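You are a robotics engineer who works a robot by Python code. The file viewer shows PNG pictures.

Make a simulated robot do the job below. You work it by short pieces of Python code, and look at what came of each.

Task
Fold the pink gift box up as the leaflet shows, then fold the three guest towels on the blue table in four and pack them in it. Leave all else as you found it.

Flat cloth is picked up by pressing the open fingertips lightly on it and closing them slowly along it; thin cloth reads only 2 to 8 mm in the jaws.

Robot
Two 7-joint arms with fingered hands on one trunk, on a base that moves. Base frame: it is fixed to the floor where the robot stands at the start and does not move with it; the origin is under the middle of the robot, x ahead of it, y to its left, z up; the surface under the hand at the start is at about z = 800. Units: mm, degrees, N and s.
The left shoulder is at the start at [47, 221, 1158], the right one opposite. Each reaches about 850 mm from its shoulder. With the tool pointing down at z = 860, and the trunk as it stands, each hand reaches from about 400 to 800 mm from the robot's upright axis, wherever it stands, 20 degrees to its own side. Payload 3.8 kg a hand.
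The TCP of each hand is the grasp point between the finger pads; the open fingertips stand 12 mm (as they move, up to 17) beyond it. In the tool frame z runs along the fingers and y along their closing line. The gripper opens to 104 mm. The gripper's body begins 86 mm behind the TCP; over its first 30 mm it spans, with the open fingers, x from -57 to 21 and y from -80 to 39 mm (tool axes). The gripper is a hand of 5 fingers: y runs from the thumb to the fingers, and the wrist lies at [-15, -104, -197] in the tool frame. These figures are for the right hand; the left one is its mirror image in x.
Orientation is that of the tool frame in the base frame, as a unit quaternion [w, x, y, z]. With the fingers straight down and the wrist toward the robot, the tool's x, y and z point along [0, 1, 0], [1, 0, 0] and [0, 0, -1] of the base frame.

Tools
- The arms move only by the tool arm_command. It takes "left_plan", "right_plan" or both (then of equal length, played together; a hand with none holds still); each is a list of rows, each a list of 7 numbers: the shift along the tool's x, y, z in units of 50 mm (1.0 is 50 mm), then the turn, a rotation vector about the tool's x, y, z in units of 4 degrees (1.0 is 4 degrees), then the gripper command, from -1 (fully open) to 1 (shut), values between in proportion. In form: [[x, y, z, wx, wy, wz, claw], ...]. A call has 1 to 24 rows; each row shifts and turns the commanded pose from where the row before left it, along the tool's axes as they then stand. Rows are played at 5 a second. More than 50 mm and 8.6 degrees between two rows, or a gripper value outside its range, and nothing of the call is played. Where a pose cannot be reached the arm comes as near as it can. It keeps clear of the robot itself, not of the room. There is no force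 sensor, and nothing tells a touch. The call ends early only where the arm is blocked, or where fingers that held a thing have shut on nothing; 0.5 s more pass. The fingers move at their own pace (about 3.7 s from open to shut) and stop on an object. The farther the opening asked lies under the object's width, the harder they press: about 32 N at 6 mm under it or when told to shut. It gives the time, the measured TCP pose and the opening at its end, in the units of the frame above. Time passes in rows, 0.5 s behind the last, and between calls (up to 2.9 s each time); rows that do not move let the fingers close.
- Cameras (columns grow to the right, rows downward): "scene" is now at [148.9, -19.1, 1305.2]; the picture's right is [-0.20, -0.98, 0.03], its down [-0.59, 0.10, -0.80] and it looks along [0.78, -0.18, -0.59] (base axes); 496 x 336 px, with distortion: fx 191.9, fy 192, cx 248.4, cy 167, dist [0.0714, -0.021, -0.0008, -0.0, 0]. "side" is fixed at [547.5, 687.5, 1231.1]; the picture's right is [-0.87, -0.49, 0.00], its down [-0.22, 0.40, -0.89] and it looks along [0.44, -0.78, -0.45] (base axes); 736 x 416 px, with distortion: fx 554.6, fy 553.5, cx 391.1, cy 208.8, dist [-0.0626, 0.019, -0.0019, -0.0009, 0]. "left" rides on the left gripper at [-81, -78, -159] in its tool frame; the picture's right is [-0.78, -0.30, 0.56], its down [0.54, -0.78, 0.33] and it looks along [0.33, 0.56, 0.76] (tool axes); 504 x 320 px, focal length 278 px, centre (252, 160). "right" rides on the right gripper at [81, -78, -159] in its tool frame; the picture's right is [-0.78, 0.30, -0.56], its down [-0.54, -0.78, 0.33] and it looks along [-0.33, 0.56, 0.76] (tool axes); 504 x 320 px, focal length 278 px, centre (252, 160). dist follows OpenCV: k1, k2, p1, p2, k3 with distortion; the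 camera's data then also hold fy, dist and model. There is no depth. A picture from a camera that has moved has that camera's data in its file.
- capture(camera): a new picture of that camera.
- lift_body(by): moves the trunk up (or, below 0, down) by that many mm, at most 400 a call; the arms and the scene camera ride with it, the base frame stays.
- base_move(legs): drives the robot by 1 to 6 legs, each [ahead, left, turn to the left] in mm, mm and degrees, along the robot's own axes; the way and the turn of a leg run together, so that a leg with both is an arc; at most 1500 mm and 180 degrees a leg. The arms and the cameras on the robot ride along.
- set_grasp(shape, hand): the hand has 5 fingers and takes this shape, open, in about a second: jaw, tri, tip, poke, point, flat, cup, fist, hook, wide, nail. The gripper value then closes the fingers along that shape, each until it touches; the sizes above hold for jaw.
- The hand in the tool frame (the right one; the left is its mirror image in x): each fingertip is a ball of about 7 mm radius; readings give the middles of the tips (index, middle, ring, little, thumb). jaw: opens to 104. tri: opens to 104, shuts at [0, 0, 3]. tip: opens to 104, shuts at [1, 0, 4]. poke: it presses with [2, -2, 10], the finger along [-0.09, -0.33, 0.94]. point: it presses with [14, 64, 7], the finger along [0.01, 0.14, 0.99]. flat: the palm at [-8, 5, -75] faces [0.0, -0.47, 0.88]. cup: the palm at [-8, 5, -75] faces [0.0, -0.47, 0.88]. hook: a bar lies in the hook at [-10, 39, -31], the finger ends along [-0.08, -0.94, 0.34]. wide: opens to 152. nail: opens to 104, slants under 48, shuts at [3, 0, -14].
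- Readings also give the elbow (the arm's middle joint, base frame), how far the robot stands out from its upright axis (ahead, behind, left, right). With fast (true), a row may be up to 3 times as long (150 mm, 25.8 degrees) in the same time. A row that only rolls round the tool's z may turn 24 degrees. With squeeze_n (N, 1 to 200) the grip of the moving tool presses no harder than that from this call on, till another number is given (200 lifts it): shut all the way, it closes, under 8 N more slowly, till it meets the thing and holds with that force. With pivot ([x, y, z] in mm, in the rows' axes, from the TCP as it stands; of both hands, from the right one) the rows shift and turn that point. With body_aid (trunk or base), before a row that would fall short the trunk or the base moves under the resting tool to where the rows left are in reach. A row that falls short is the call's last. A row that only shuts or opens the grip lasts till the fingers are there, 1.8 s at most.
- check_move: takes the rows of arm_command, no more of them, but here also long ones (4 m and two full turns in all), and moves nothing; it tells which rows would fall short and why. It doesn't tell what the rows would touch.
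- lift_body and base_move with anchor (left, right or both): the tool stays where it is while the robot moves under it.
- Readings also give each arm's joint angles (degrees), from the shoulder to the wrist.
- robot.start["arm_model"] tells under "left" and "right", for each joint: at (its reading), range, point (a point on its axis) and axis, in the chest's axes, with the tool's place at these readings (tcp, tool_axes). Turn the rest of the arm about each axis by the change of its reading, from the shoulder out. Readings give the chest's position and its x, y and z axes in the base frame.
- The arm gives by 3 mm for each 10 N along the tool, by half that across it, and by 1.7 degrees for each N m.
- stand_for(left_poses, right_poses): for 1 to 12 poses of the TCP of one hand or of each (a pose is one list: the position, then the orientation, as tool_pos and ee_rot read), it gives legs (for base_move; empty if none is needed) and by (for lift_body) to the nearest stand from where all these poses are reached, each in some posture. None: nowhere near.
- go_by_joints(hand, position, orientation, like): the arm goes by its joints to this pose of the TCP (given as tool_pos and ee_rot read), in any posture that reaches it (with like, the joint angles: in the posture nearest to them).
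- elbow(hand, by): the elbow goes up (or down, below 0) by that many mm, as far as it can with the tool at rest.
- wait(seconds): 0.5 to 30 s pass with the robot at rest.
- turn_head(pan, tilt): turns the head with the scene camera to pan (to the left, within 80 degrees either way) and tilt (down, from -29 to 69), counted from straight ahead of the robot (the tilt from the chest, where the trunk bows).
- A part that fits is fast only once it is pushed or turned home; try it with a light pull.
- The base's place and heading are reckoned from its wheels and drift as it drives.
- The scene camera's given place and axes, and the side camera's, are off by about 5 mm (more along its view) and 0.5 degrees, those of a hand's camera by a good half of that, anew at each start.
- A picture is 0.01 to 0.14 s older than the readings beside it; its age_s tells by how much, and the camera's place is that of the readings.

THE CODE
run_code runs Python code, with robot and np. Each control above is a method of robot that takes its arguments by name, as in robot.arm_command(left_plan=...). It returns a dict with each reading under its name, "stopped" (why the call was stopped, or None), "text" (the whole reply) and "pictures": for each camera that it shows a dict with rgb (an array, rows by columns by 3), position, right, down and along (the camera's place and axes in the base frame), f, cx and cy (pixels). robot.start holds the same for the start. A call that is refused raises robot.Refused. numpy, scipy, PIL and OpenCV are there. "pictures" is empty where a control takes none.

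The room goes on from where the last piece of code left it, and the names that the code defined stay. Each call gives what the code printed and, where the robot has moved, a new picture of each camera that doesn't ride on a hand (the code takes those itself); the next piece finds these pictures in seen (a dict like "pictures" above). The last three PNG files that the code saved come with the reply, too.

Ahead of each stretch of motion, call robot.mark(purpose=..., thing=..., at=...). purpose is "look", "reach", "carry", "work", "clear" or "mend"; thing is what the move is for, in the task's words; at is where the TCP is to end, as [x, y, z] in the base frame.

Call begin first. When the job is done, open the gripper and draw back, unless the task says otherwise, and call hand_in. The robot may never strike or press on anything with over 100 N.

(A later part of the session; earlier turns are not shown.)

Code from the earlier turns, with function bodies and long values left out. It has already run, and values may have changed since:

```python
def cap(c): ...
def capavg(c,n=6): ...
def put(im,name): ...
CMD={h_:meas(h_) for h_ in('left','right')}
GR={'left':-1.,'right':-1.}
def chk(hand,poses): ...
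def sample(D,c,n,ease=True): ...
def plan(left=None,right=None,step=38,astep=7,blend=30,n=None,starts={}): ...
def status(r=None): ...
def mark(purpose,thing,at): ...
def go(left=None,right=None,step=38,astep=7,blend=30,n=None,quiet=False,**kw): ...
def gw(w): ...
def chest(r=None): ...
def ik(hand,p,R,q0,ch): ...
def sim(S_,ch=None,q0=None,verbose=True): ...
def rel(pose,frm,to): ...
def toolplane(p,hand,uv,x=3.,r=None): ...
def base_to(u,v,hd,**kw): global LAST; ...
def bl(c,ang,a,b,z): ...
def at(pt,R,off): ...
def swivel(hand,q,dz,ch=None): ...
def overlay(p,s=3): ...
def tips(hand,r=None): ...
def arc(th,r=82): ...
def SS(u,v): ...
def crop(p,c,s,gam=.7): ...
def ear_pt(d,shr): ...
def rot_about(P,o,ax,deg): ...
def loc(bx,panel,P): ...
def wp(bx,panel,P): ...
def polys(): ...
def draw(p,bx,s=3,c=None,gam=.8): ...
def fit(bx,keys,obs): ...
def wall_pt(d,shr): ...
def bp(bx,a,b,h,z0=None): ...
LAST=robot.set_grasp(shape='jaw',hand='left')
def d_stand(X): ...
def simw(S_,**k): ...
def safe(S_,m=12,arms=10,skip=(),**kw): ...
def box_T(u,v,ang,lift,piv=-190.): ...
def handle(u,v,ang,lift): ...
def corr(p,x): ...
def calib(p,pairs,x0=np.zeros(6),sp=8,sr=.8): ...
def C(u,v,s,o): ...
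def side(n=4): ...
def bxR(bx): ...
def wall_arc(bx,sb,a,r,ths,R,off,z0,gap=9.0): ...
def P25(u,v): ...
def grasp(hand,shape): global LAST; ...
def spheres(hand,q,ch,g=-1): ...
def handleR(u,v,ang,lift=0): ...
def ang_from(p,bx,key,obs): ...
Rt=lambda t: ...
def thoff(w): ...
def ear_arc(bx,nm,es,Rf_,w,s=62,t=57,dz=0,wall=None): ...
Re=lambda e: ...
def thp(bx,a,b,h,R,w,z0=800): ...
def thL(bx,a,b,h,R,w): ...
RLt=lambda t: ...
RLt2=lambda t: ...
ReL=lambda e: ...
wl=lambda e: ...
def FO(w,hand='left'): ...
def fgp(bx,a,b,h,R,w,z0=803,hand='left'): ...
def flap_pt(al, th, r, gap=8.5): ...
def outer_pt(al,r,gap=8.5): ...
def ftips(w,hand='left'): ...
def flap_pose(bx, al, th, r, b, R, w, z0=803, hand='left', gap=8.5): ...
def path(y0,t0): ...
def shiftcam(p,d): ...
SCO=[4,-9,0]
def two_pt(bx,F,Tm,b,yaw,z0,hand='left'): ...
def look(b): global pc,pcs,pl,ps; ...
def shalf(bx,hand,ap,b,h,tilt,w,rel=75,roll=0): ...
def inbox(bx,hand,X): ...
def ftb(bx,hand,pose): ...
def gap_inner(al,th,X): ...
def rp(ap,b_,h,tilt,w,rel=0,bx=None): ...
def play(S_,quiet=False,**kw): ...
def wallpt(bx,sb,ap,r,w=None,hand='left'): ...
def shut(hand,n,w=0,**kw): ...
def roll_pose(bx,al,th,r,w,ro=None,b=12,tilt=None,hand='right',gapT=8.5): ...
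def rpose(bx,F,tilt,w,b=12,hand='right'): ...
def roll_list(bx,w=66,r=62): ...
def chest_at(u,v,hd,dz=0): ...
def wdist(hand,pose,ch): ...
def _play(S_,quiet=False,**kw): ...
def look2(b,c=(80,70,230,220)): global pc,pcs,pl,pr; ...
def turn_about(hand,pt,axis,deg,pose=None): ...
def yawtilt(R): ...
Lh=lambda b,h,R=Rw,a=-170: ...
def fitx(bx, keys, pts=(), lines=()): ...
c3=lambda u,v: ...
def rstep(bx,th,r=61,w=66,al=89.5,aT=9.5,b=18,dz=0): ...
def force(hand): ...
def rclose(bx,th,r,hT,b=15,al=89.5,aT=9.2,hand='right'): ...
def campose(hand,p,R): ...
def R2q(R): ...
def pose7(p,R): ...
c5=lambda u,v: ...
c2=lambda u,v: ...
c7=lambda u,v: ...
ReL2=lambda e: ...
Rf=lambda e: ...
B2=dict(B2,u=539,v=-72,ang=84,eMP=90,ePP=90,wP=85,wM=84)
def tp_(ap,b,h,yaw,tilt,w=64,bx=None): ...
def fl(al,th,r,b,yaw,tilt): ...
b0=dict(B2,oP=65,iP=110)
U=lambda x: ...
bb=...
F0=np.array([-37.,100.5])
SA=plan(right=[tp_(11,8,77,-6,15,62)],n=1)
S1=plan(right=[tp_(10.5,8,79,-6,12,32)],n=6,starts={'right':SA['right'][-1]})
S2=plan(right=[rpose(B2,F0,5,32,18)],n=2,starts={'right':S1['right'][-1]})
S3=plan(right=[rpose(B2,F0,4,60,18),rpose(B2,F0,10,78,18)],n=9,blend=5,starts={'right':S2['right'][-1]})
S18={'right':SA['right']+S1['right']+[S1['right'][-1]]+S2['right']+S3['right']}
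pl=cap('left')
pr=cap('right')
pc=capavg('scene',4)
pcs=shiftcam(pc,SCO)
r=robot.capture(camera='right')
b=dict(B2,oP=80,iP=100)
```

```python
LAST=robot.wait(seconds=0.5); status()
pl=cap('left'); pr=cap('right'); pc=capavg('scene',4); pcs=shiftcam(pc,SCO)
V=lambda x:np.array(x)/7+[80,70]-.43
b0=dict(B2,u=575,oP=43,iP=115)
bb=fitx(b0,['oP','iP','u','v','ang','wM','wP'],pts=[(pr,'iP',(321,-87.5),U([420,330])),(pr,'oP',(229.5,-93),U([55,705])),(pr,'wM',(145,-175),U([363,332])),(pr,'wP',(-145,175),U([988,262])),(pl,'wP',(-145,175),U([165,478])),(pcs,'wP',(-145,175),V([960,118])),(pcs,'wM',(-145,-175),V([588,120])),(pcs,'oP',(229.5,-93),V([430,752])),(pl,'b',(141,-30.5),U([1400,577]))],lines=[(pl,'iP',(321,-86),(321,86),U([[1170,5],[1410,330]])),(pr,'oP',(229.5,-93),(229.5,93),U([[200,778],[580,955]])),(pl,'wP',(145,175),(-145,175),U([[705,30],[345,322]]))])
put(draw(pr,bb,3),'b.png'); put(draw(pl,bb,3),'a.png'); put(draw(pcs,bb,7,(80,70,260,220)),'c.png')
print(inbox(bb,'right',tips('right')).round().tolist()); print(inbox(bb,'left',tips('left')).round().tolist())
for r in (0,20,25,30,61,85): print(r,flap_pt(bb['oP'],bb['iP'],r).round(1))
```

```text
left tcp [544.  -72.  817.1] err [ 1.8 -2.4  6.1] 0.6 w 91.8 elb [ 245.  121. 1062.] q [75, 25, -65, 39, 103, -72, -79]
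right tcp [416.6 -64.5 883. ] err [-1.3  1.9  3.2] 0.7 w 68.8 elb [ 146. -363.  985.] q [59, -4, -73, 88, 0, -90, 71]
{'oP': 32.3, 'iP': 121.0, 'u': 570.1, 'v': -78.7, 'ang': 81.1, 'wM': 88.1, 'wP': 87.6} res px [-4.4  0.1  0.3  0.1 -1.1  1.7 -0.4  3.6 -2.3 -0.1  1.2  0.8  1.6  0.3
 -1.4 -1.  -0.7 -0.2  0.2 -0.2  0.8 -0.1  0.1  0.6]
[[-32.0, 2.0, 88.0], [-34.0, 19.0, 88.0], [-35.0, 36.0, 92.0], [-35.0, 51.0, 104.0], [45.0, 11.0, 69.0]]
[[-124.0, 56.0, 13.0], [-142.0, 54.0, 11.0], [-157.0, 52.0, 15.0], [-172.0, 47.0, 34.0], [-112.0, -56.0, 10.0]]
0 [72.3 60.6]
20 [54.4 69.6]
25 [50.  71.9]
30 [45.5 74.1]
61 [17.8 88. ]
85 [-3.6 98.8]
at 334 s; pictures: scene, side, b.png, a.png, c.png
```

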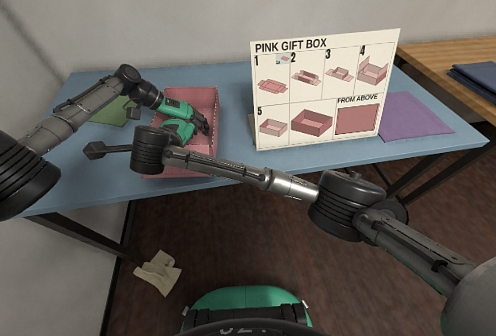

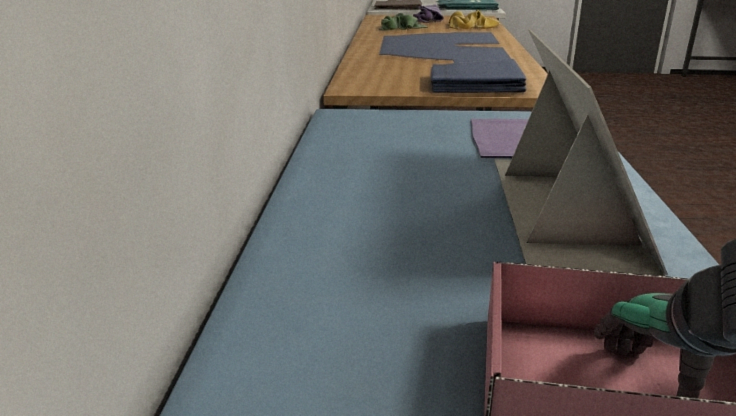

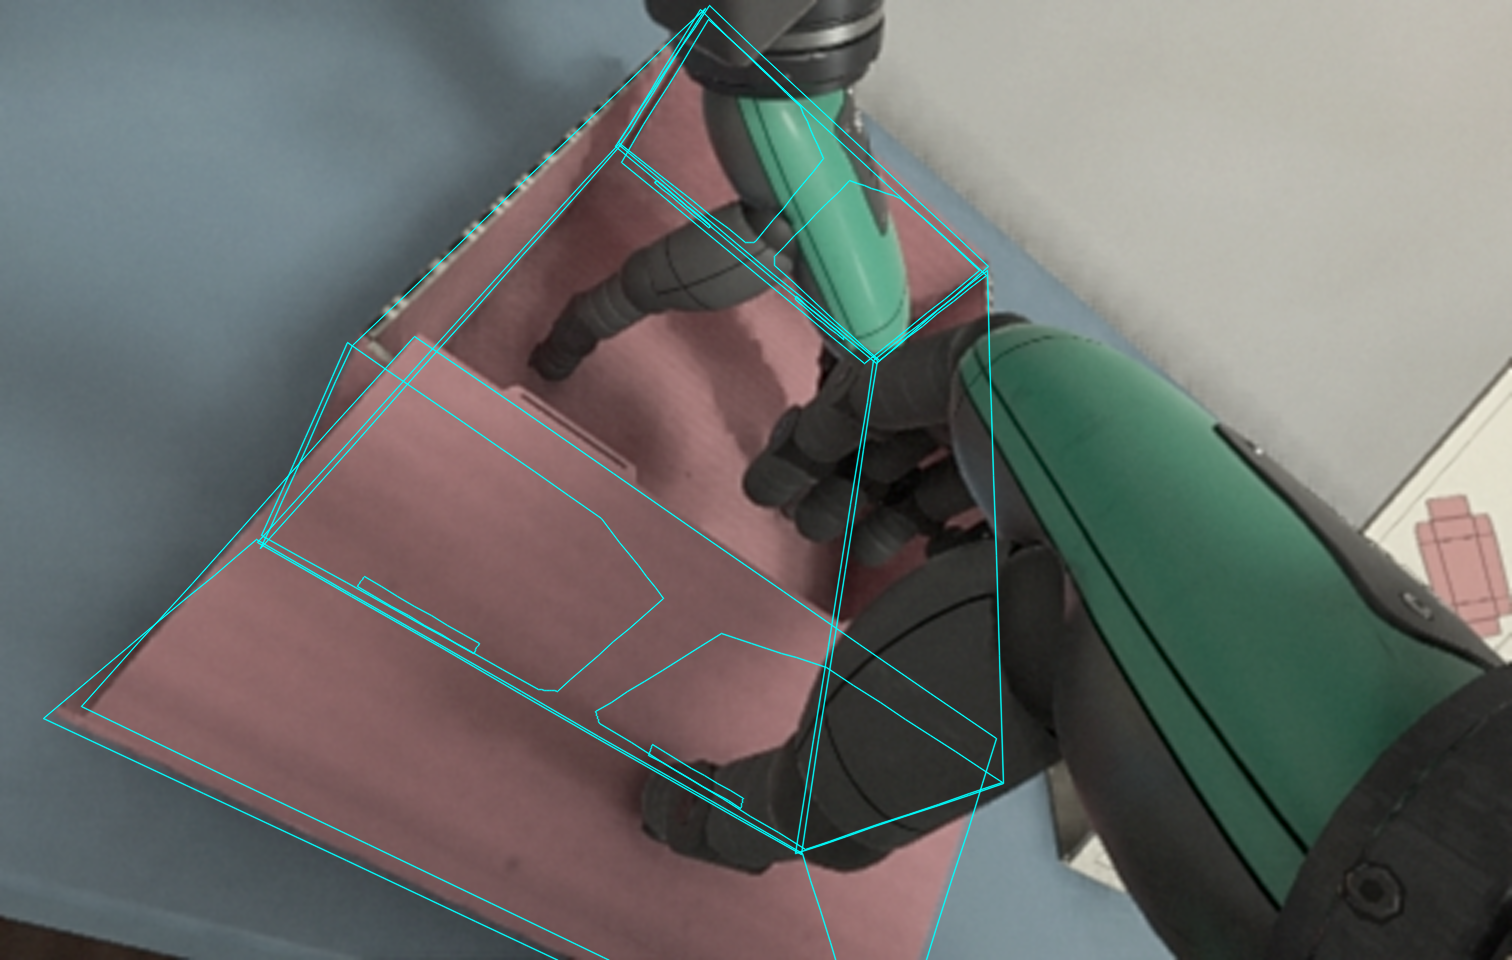

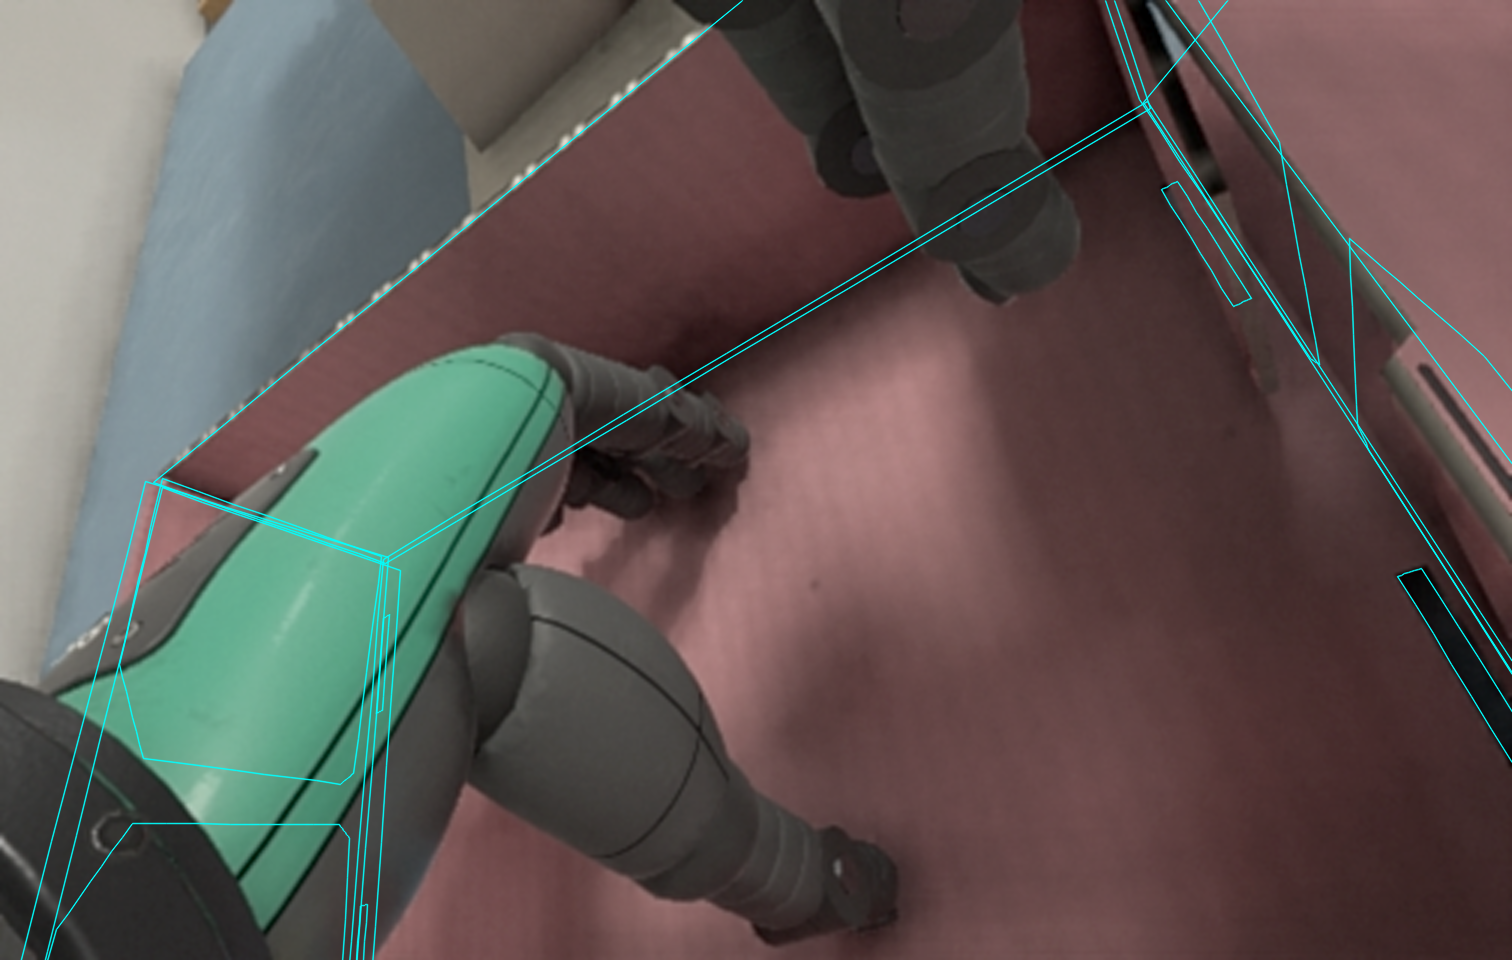

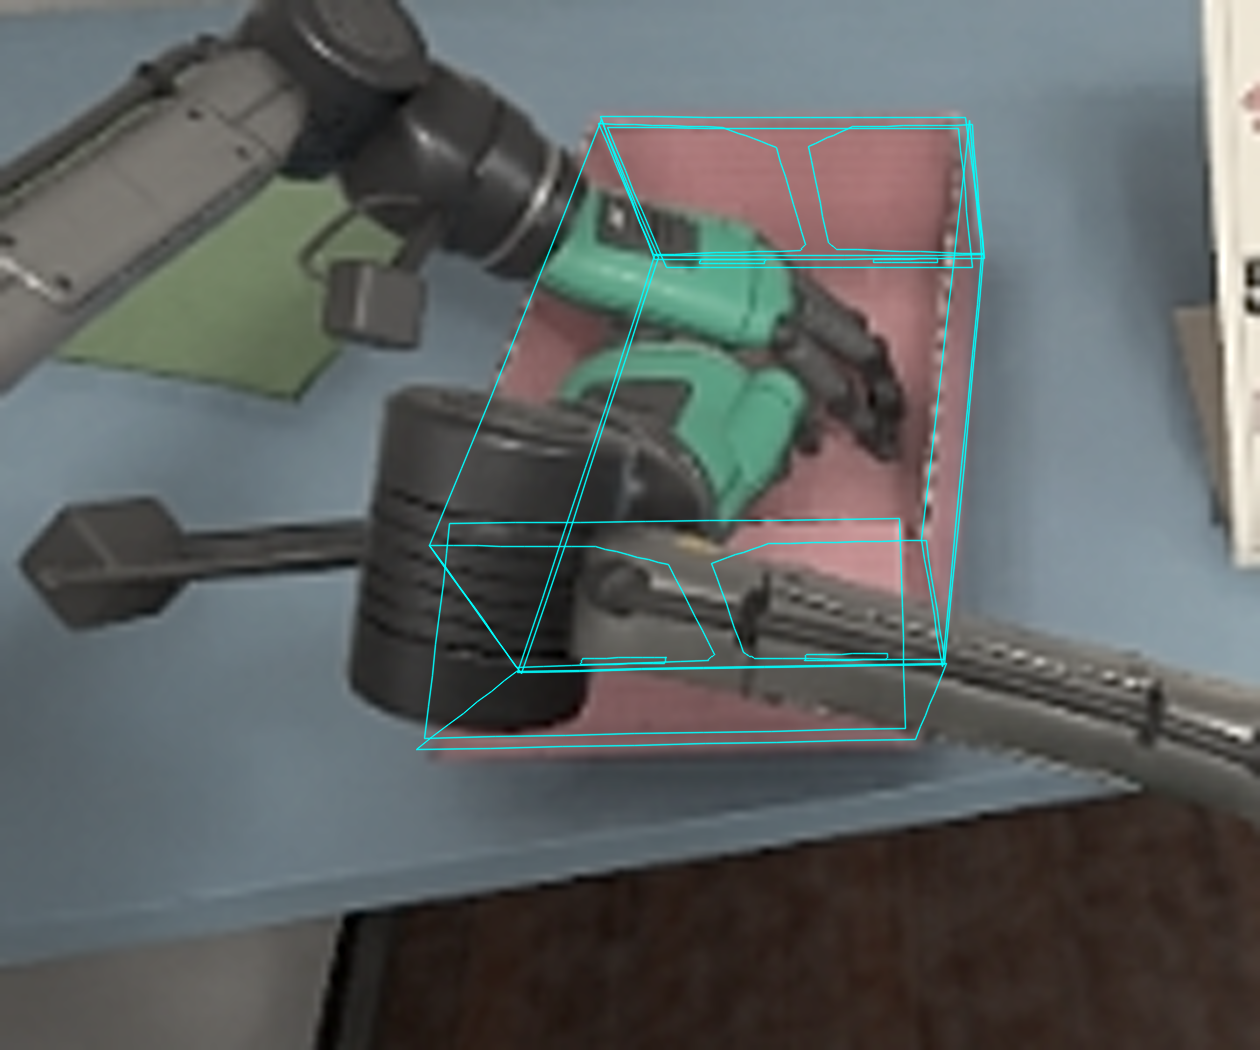

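```python
Bs=dict(bb); B3=dict(bb,u=540.5,v=-74.1)
def bmix(t): return dict(Bs,u=Bs['u']+(B3['u']-Bs['u'])*t,v=Bs['v']+(B3['v']-Bs['v'])*t)
n=9; rowsR=[];rowsL=[]
th0=ftb(Bs,'right',(CMD['right'][0],CMD['right'][1],GR['right']))[-1]; print(th0)
for i in range(1,n+1):
    t=i/n; s=t*t*(3-2*t); bx=bmix(s)
    x=flap_pt(32+18*s,121-13*s,30)+[0,-7+2*s]
    w=max(20,66-5.8*i); tl=min(35,15+6.8*i)
    rowsR.append(tp_(x[0],th0[1]-3*s,x[1],-6-3*s,tl,w,bx))
    rowsL.append((CMD['left'][0]+np.array([-29.6,4.6,0])*s,CMD['left'][1],GR['left']))
F1=flap_pt(55,88,64)+[0,-1.5]
S2=plan(right=[rpose(B3,F1,25,20,18)],n=3,starts={'right':rowsR[-1]})['right']
S19={'right':rowsR+S2,'left':rowsL+[rowsL[-1]]*3}
for i,ps in enumerate(S19['right']):
    s=min(1,(i+1)/n); s=s*s*(3-2*s); t=ftb(bmix(s),'right',ps); print('  thumb',t[-1].round(),'mid',t[1].round(),'yt',np.round(yawtilt(ps[1])), 'w',round((1-ps[2])*52))
print(F1, simw(S19)[1])
```

```text
[42.53523614 13.24423743 66.22312248]
  thumb [45. 13. 68.] mid [-25.  21.  94.] yt [-6. 22.] w 60
  thumb [44. 13. 70.] mid [-18.  21. 101.] yt [-6. 29.] w 54
  thumb [41. 12. 72.] mid [-12.  22. 108.] yt [-7. 35.] w 49
  thumb [38. 12. 75.] mid [-10.  22. 107.] yt [-7. 35.] w 43
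  thumb [35. 11. 79.] mid [ -8.  22. 107.] yt [-8. 35.] w 37
  thumb [32. 11. 81.] mid [ -7.  22. 107.] yt [-8. 35.] w 31
  thumb [29. 11. 84.] mid [ -5.  21. 106.] yt [-9. 35.] w 25
  thumb [27. 10. 85.] mid [ -2.  21. 104.] yt [-9. 35.] w 20
  thumb [26. 10. 86.] mid [ -3.  21. 105.] yt [-9. 35.] w 20
  thumb [28.  9. 93.] mid [ -2.  20. 110.] yt [-9. 32.] w 20
  thumb [ 30.   8. 100.] mid [ -1.  19. 115.] yt [-9. 28.] w 20
  thumb [ 31.   7. 107.] mid [ -1.  18. 120.] yt [-9. 25.] w 20
[ -0.5022411  119.96696165] 12 rows {'left ik': (0, 11, ''), 'left stand': (155, 5, 'fing'), 'left table': (76, 0, 'knuck'), 'left wall': (251, 8, 'upper'), 'right ik': (0, 11, ''), 'right stand': (172, 0, 'fing'), 'right table': (142, 2, 'wrist'), 'right wall': (397, 11, 'cam'), 'arms': (30, 0, 'upper/cam')}
   right [ 57.  -5. -78.  97. -13. -99.  76.] elbow [ 137. -357.  977.]
   left [ 70.  34. -65.  55. 103. -69. -72.] elbow [ 225.  164. 1051.]
at 334 s; pictures: none, as the robot has not moved
```

```python
mark('mend','pink gift box',S19['right'][-1][0])
safe(S19,m=5,arms=5)
look2(dict(B3,oP=55,iP=88),(80,70,260,220))
```

```text
{'arms': 30}
left tcp [516.  -67.4 816.7] err [ 3.4 -2.3  5.7] 0.7 w 90.9 elb [ 227.  165. 1051.] q [70, 34, -64, 56, 102, -69, -72]
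right tcp [377.3 -55.3 917.9] err [0.8 0.2 0.9] 0.4 w 18.5 elb [ 156. -364. 1001.] q [64, -4, -83, 97, -6, -100, 82]
R tips [[1.0, 0.0, 120.0], [-1.0, 18.0, 121.0], [-1.0, 34.0, 124.0], [3.0, 49.0, 137.0], [31.0, 8.0, 107.0]]
at 337 s; pictures: scene, side, a.png, b.png, c.png
```

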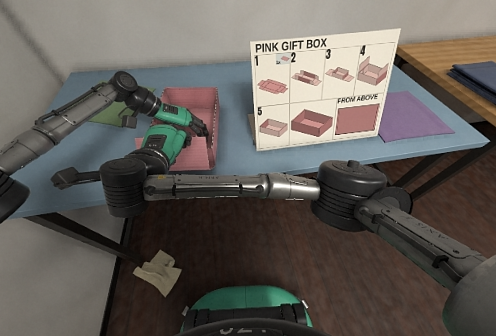

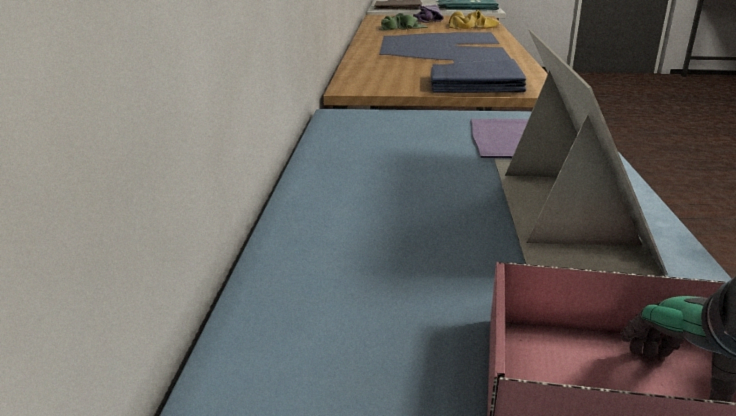

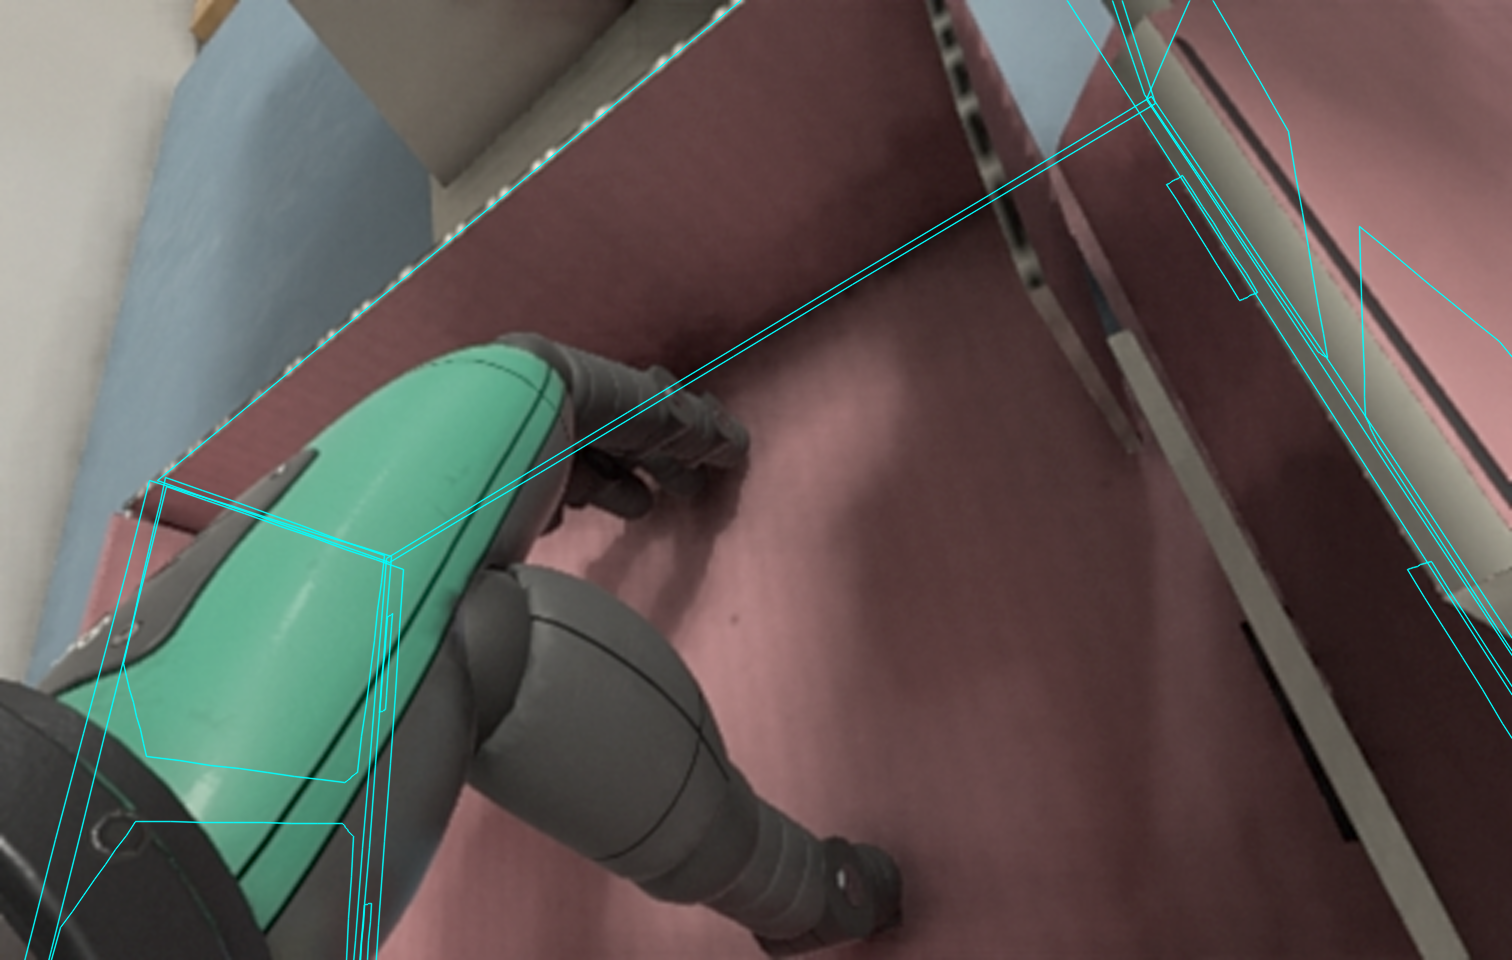

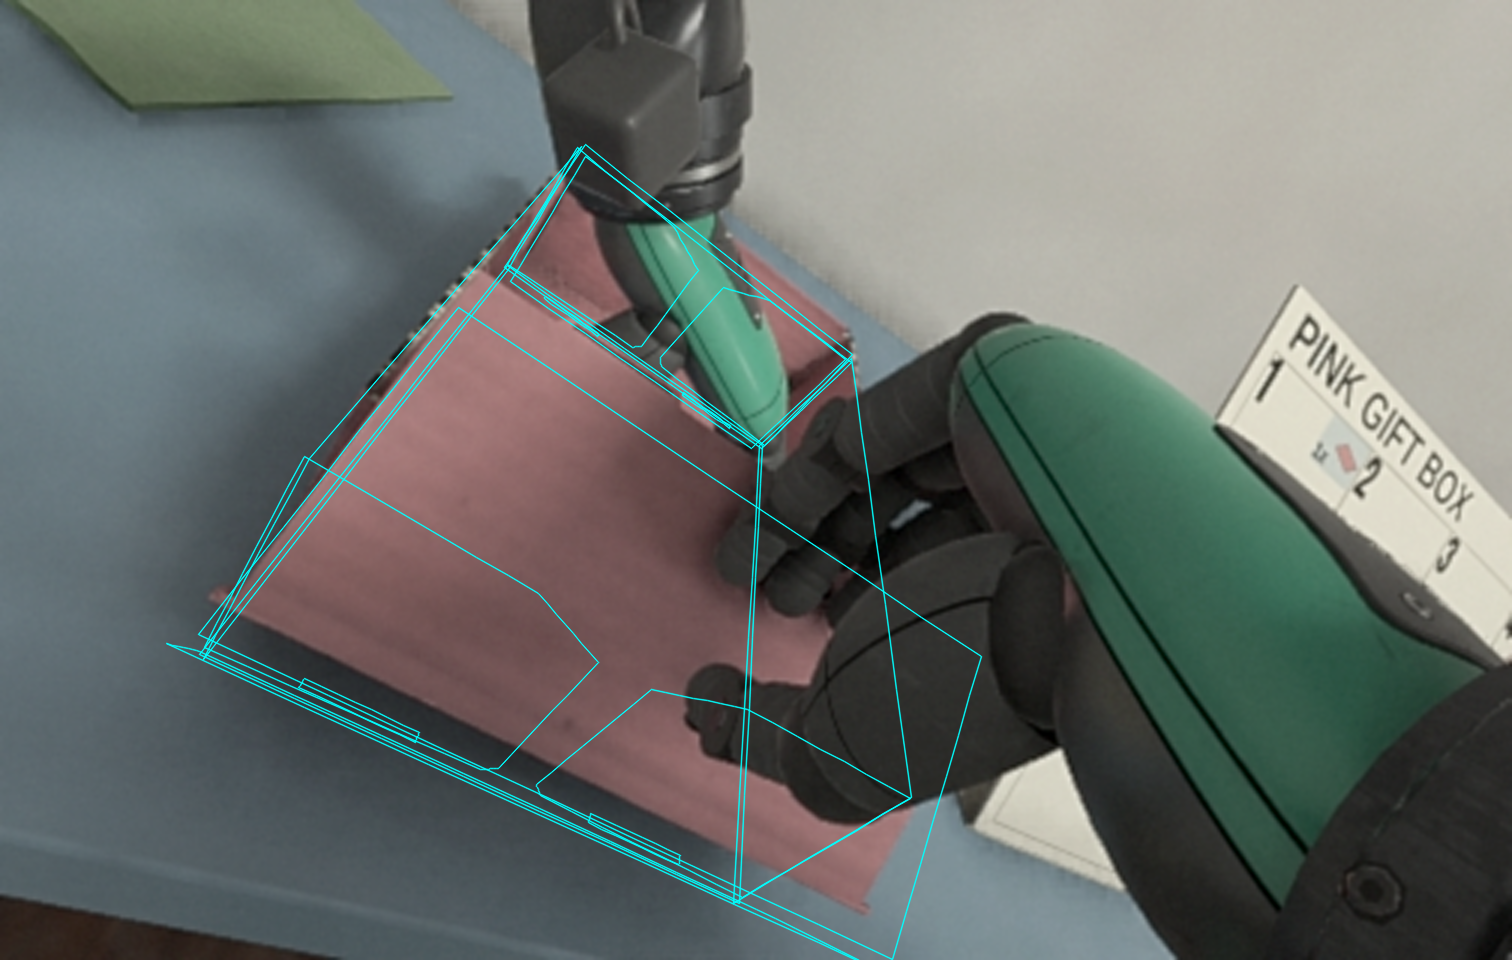

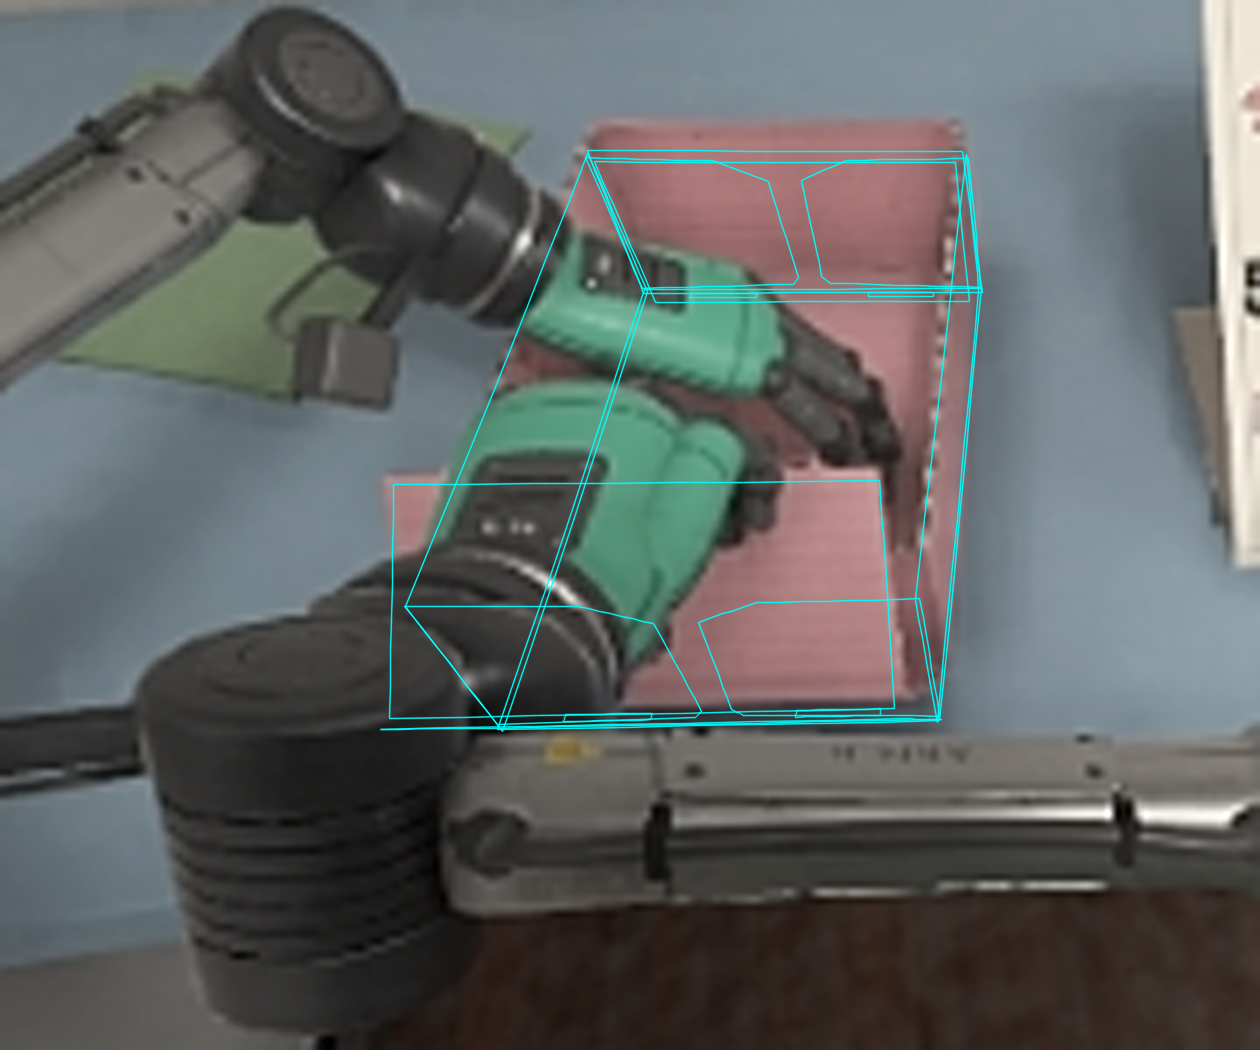

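```python
b0=dict(Bs,oP=48,iP=85,ePP=95,eMP=90)
bb=fitx(b0,['oP','iP','u','v','ang','wM','wP','ePP','eMP'],pts=[(pr,'iP',(321,-87.5),U([470,265])),(pr,'oP',(229.5,-93),U([210,595])),(pr,'oP',(229.5,93),U([868,912])),(pr,'wP',(-145,175),U([850,328])),(pl,'wP',(-145,175),U([125,508])),(pcs,'wP',(-145,175),V([957,122])),(pcs,'wM',(-145,-175),V([588,122])),(pcs,'iP',(321,-87.5),V([384,477])),(pl,'b',(141,-30.5),U([1241,624])),(pl,'b',(141,-66.5),U([1346,841])),(pl,'oP',(146,93),U([1052,160])),(pl,'ePP',(210,170),U([1037,290])),(pl,'eMP',(210,-170),U([1118,337]))],lines=[(pl,'wP',(145,175),(-145,175),U([[735,5],[290,370]])),(pl,'ePP',(145,173.5),(210,170),U([[935,5]])),(pl,'eMP',(145,-173.5),(210,-170),U([[1448,955]]))])
put(draw(pr,bb,3),'b.png'); put(draw(pl,bb,3),'a.png'); put(draw(pcs,bb,7,(80,70,260,220)),'c.png')
print(inbox(bb,'right',tips('right')).round().tolist()); print(inbox(bb,'left',tips('left')).round().tolist())
for r in (0,20,30,55,61,85): print(r,flap_pt(bb['oP'],bb['iP'],r).round(1))
```

```text
{'oP': 47.8, 'iP': 81.2, 'u': 565.1, 'v': -81.7, 'ang': 79.6, 'wM': 104.8, 'wP': 98.5, 'ePP': 95.2, 'eMP': 96.1} res px [  1.6   0.4  -0.4  -2.7  -2.1   3.8  -3.9   2.9  -0.3   6.7  -0.6   1.6
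  10.7   1.4  -0.5  -2.8  -0.4  -0.3  -2.9  -1.1  -0.1   0.4  -0.9 -26.5
   0.7  26.2  12.    6.7   8.1  -0.4]
[[26.0, 1.0, 120.0], [24.0, 18.0, 121.0], [23.0, 34.0, 124.0], [27.0, 50.0, 137.0], [57.0, 10.0, 107.0]]
[[-101.0, 53.0, 12.0], [-119.0, 51.0, 11.0], [-134.0, 49.0, 15.0], [-149.0, 42.0, 34.0], [-85.0, -60.0, 10.0]]
0 [61.6 75.2]
20 [49.  90.8]
30 [42.7 98.5]
55 [ 27. 118.]
61 [ 23.2 122.6]
85 [  8.1 141.3]
at 337 s; pictures: b.png, a.png, c.png
```

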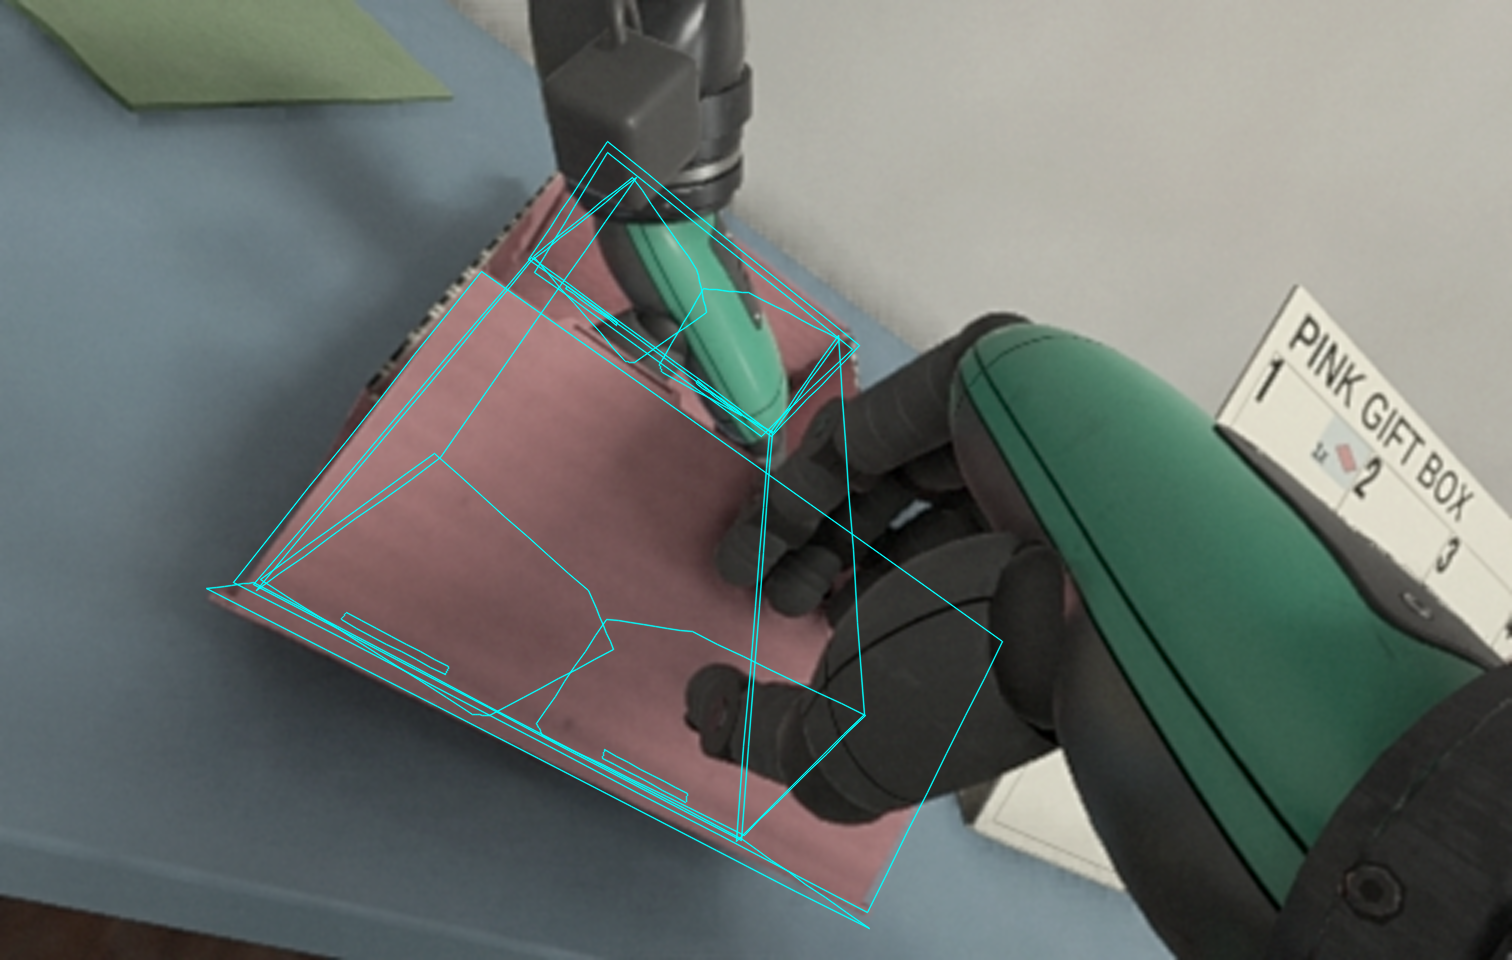

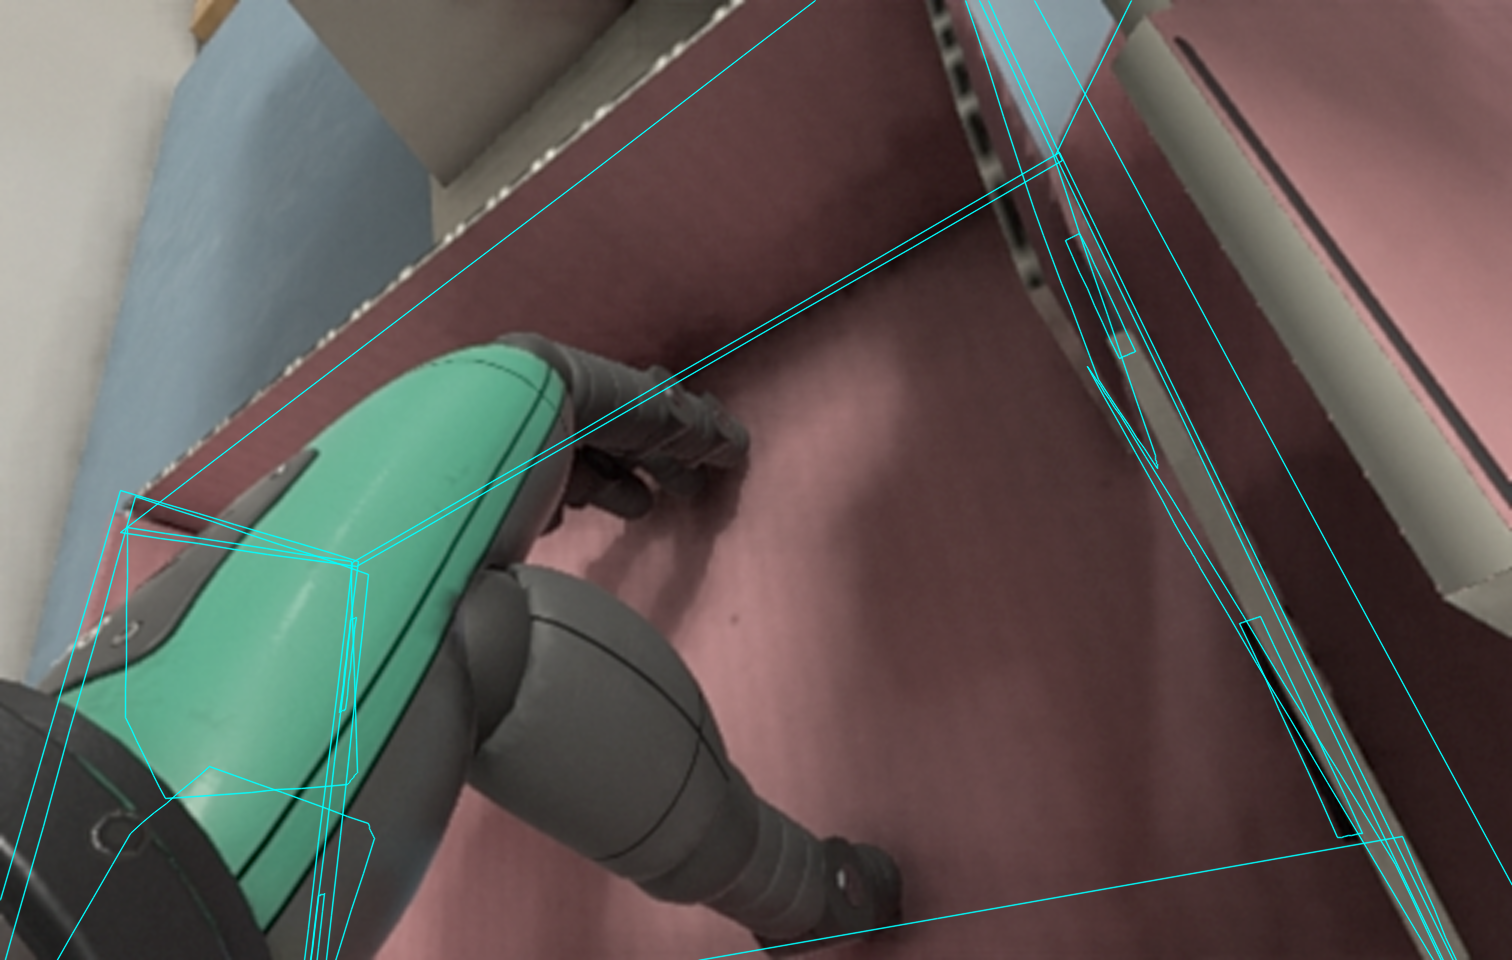

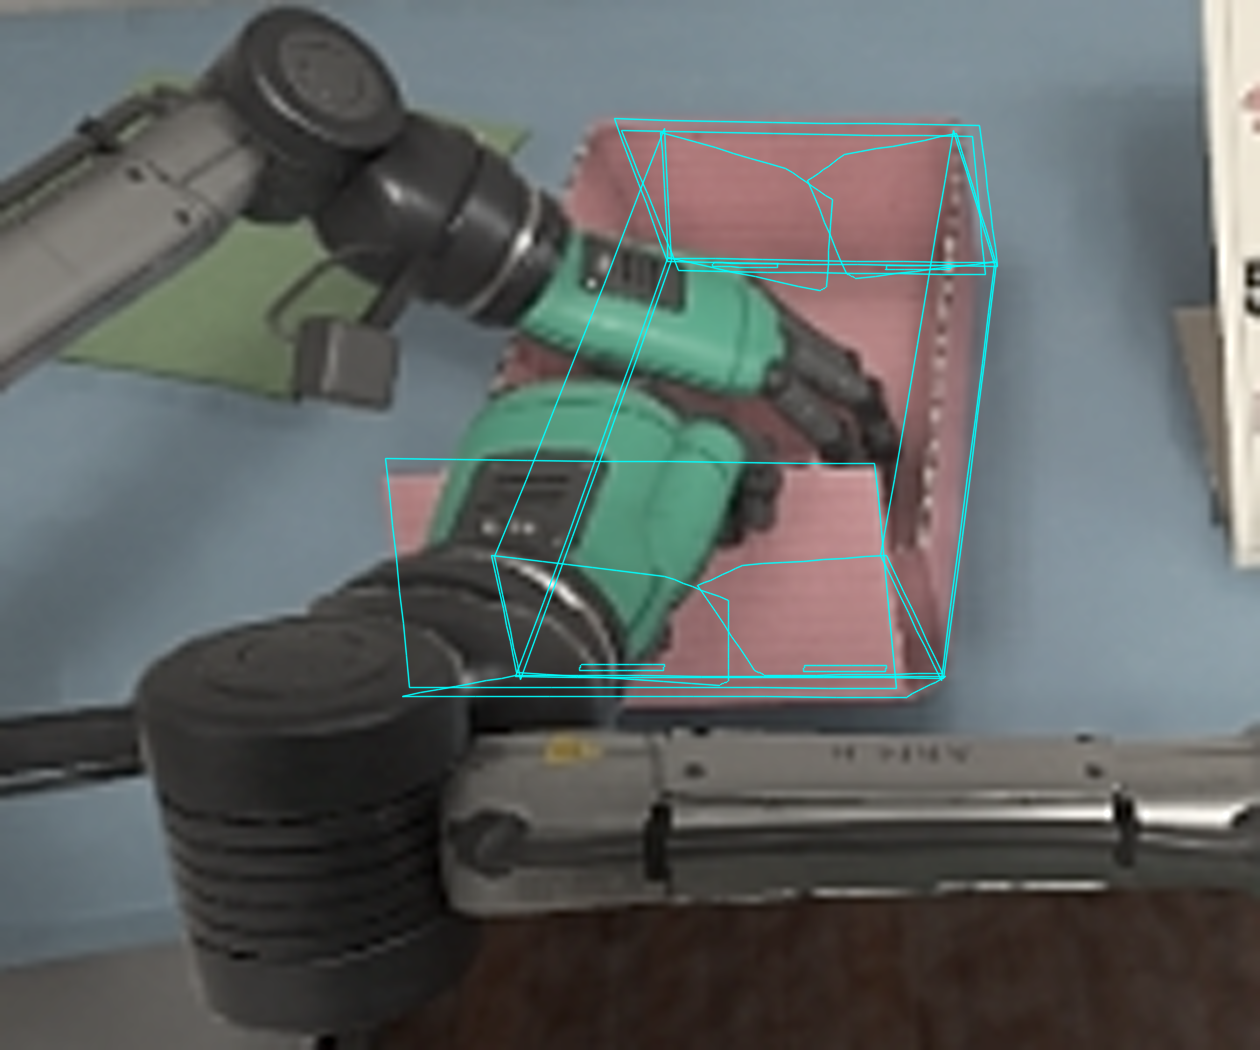

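```python
bb=fitx(b0,['oP','iP','u','v','ang','wM','wP','ePP','eMP'],pts=[(pr,'iP',(321,-87.5),U([470,265])),(pr,'oP',(229.5,-93),U([210,595])),(pr,'oP',(229.5,93),U([868,912])),(pr,'wP',(-145,175),U([850,328])),(pr,'wM',(145,-175),U([362,395])),(pl,'wP',(-145,175),U([125,508])),(pcs,'wP',(-145,175),V([957,122])),(pcs,'wM',(-145,-175),V([588,122])),(pcs,'wP',(145,175),V([922,548])),(pcs,'iP',(321,-87.5),V([384,477])),(pl,'b',(141,-30.5),U([1241,624])),(pl,'b',(141,-66.5),U([1346,841])),(pl,'oP',(146,93),U([1052,160]))],lines=[(pl,'wP',(145,175),(-145,175),U([[735,5],[290,370]])),(pl,'ePP',(145,173.5),(210,173),U([[935,5],[1037,290]])),(pl,'eMP',(145,-173.5),(210,-173),U([[1448,955],[1118,337]]))])
put(draw(pr,bb,3),'b.png'); put(draw(pl,bb,3),'a.png'); put(draw(pcs,bb,7,(80,70,260,220)),'c.png')
print(inbox(bb,'right',tips('right')).round().tolist()); print(inbox(bb,'left',tips('left')).round().tolist())
for r in (0,20,30,55,61,85): print(r,flap_pt(bb['oP'],bb['iP'],r).round(1))
```

```text
{'oP': 48.0, 'iP': 81.0, 'u': 566.4, 'v': -77.9, 'ang': 81.0, 'wM': 88.1, 'wP': 87.4, 'ePP': 94.2, 'eMP': 91.4} res px [ 0.8  0.7 -0.  -0.5 -1.3  0.4 -0.2  4.5  0.  -0.4 -0.9  0.1  1.7  0.8
  1.4  0.6 -0.2 -0.8 -0.9 -2.4  0.1  0.4 -0.  -0.5 -3.7  2.9 -0.   0.1
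  1.7 -0.2 -0.8  0.2]
[[27.0, 1.0, 120.0], [25.0, 18.0, 121.0], [25.0, 34.0, 124.0], [29.0, 50.0, 137.0], [58.0, 9.0, 107.0]]
[[-100.0, 56.0, 12.0], [-117.0, 54.0, 11.0], [-133.0, 52.0, 15.0], [-147.0, 46.0, 34.0], [-85.0, -57.0, 10.0]]
0 [61.3 75.4]
20 [48.8 91. ]
30 [42.5 98.7]
55 [ 26.7 118.2]
61 [ 23.  122.8]
85 [  7.9 141.5]
at 337 s; pictures: b.png, a.png, c.png
```

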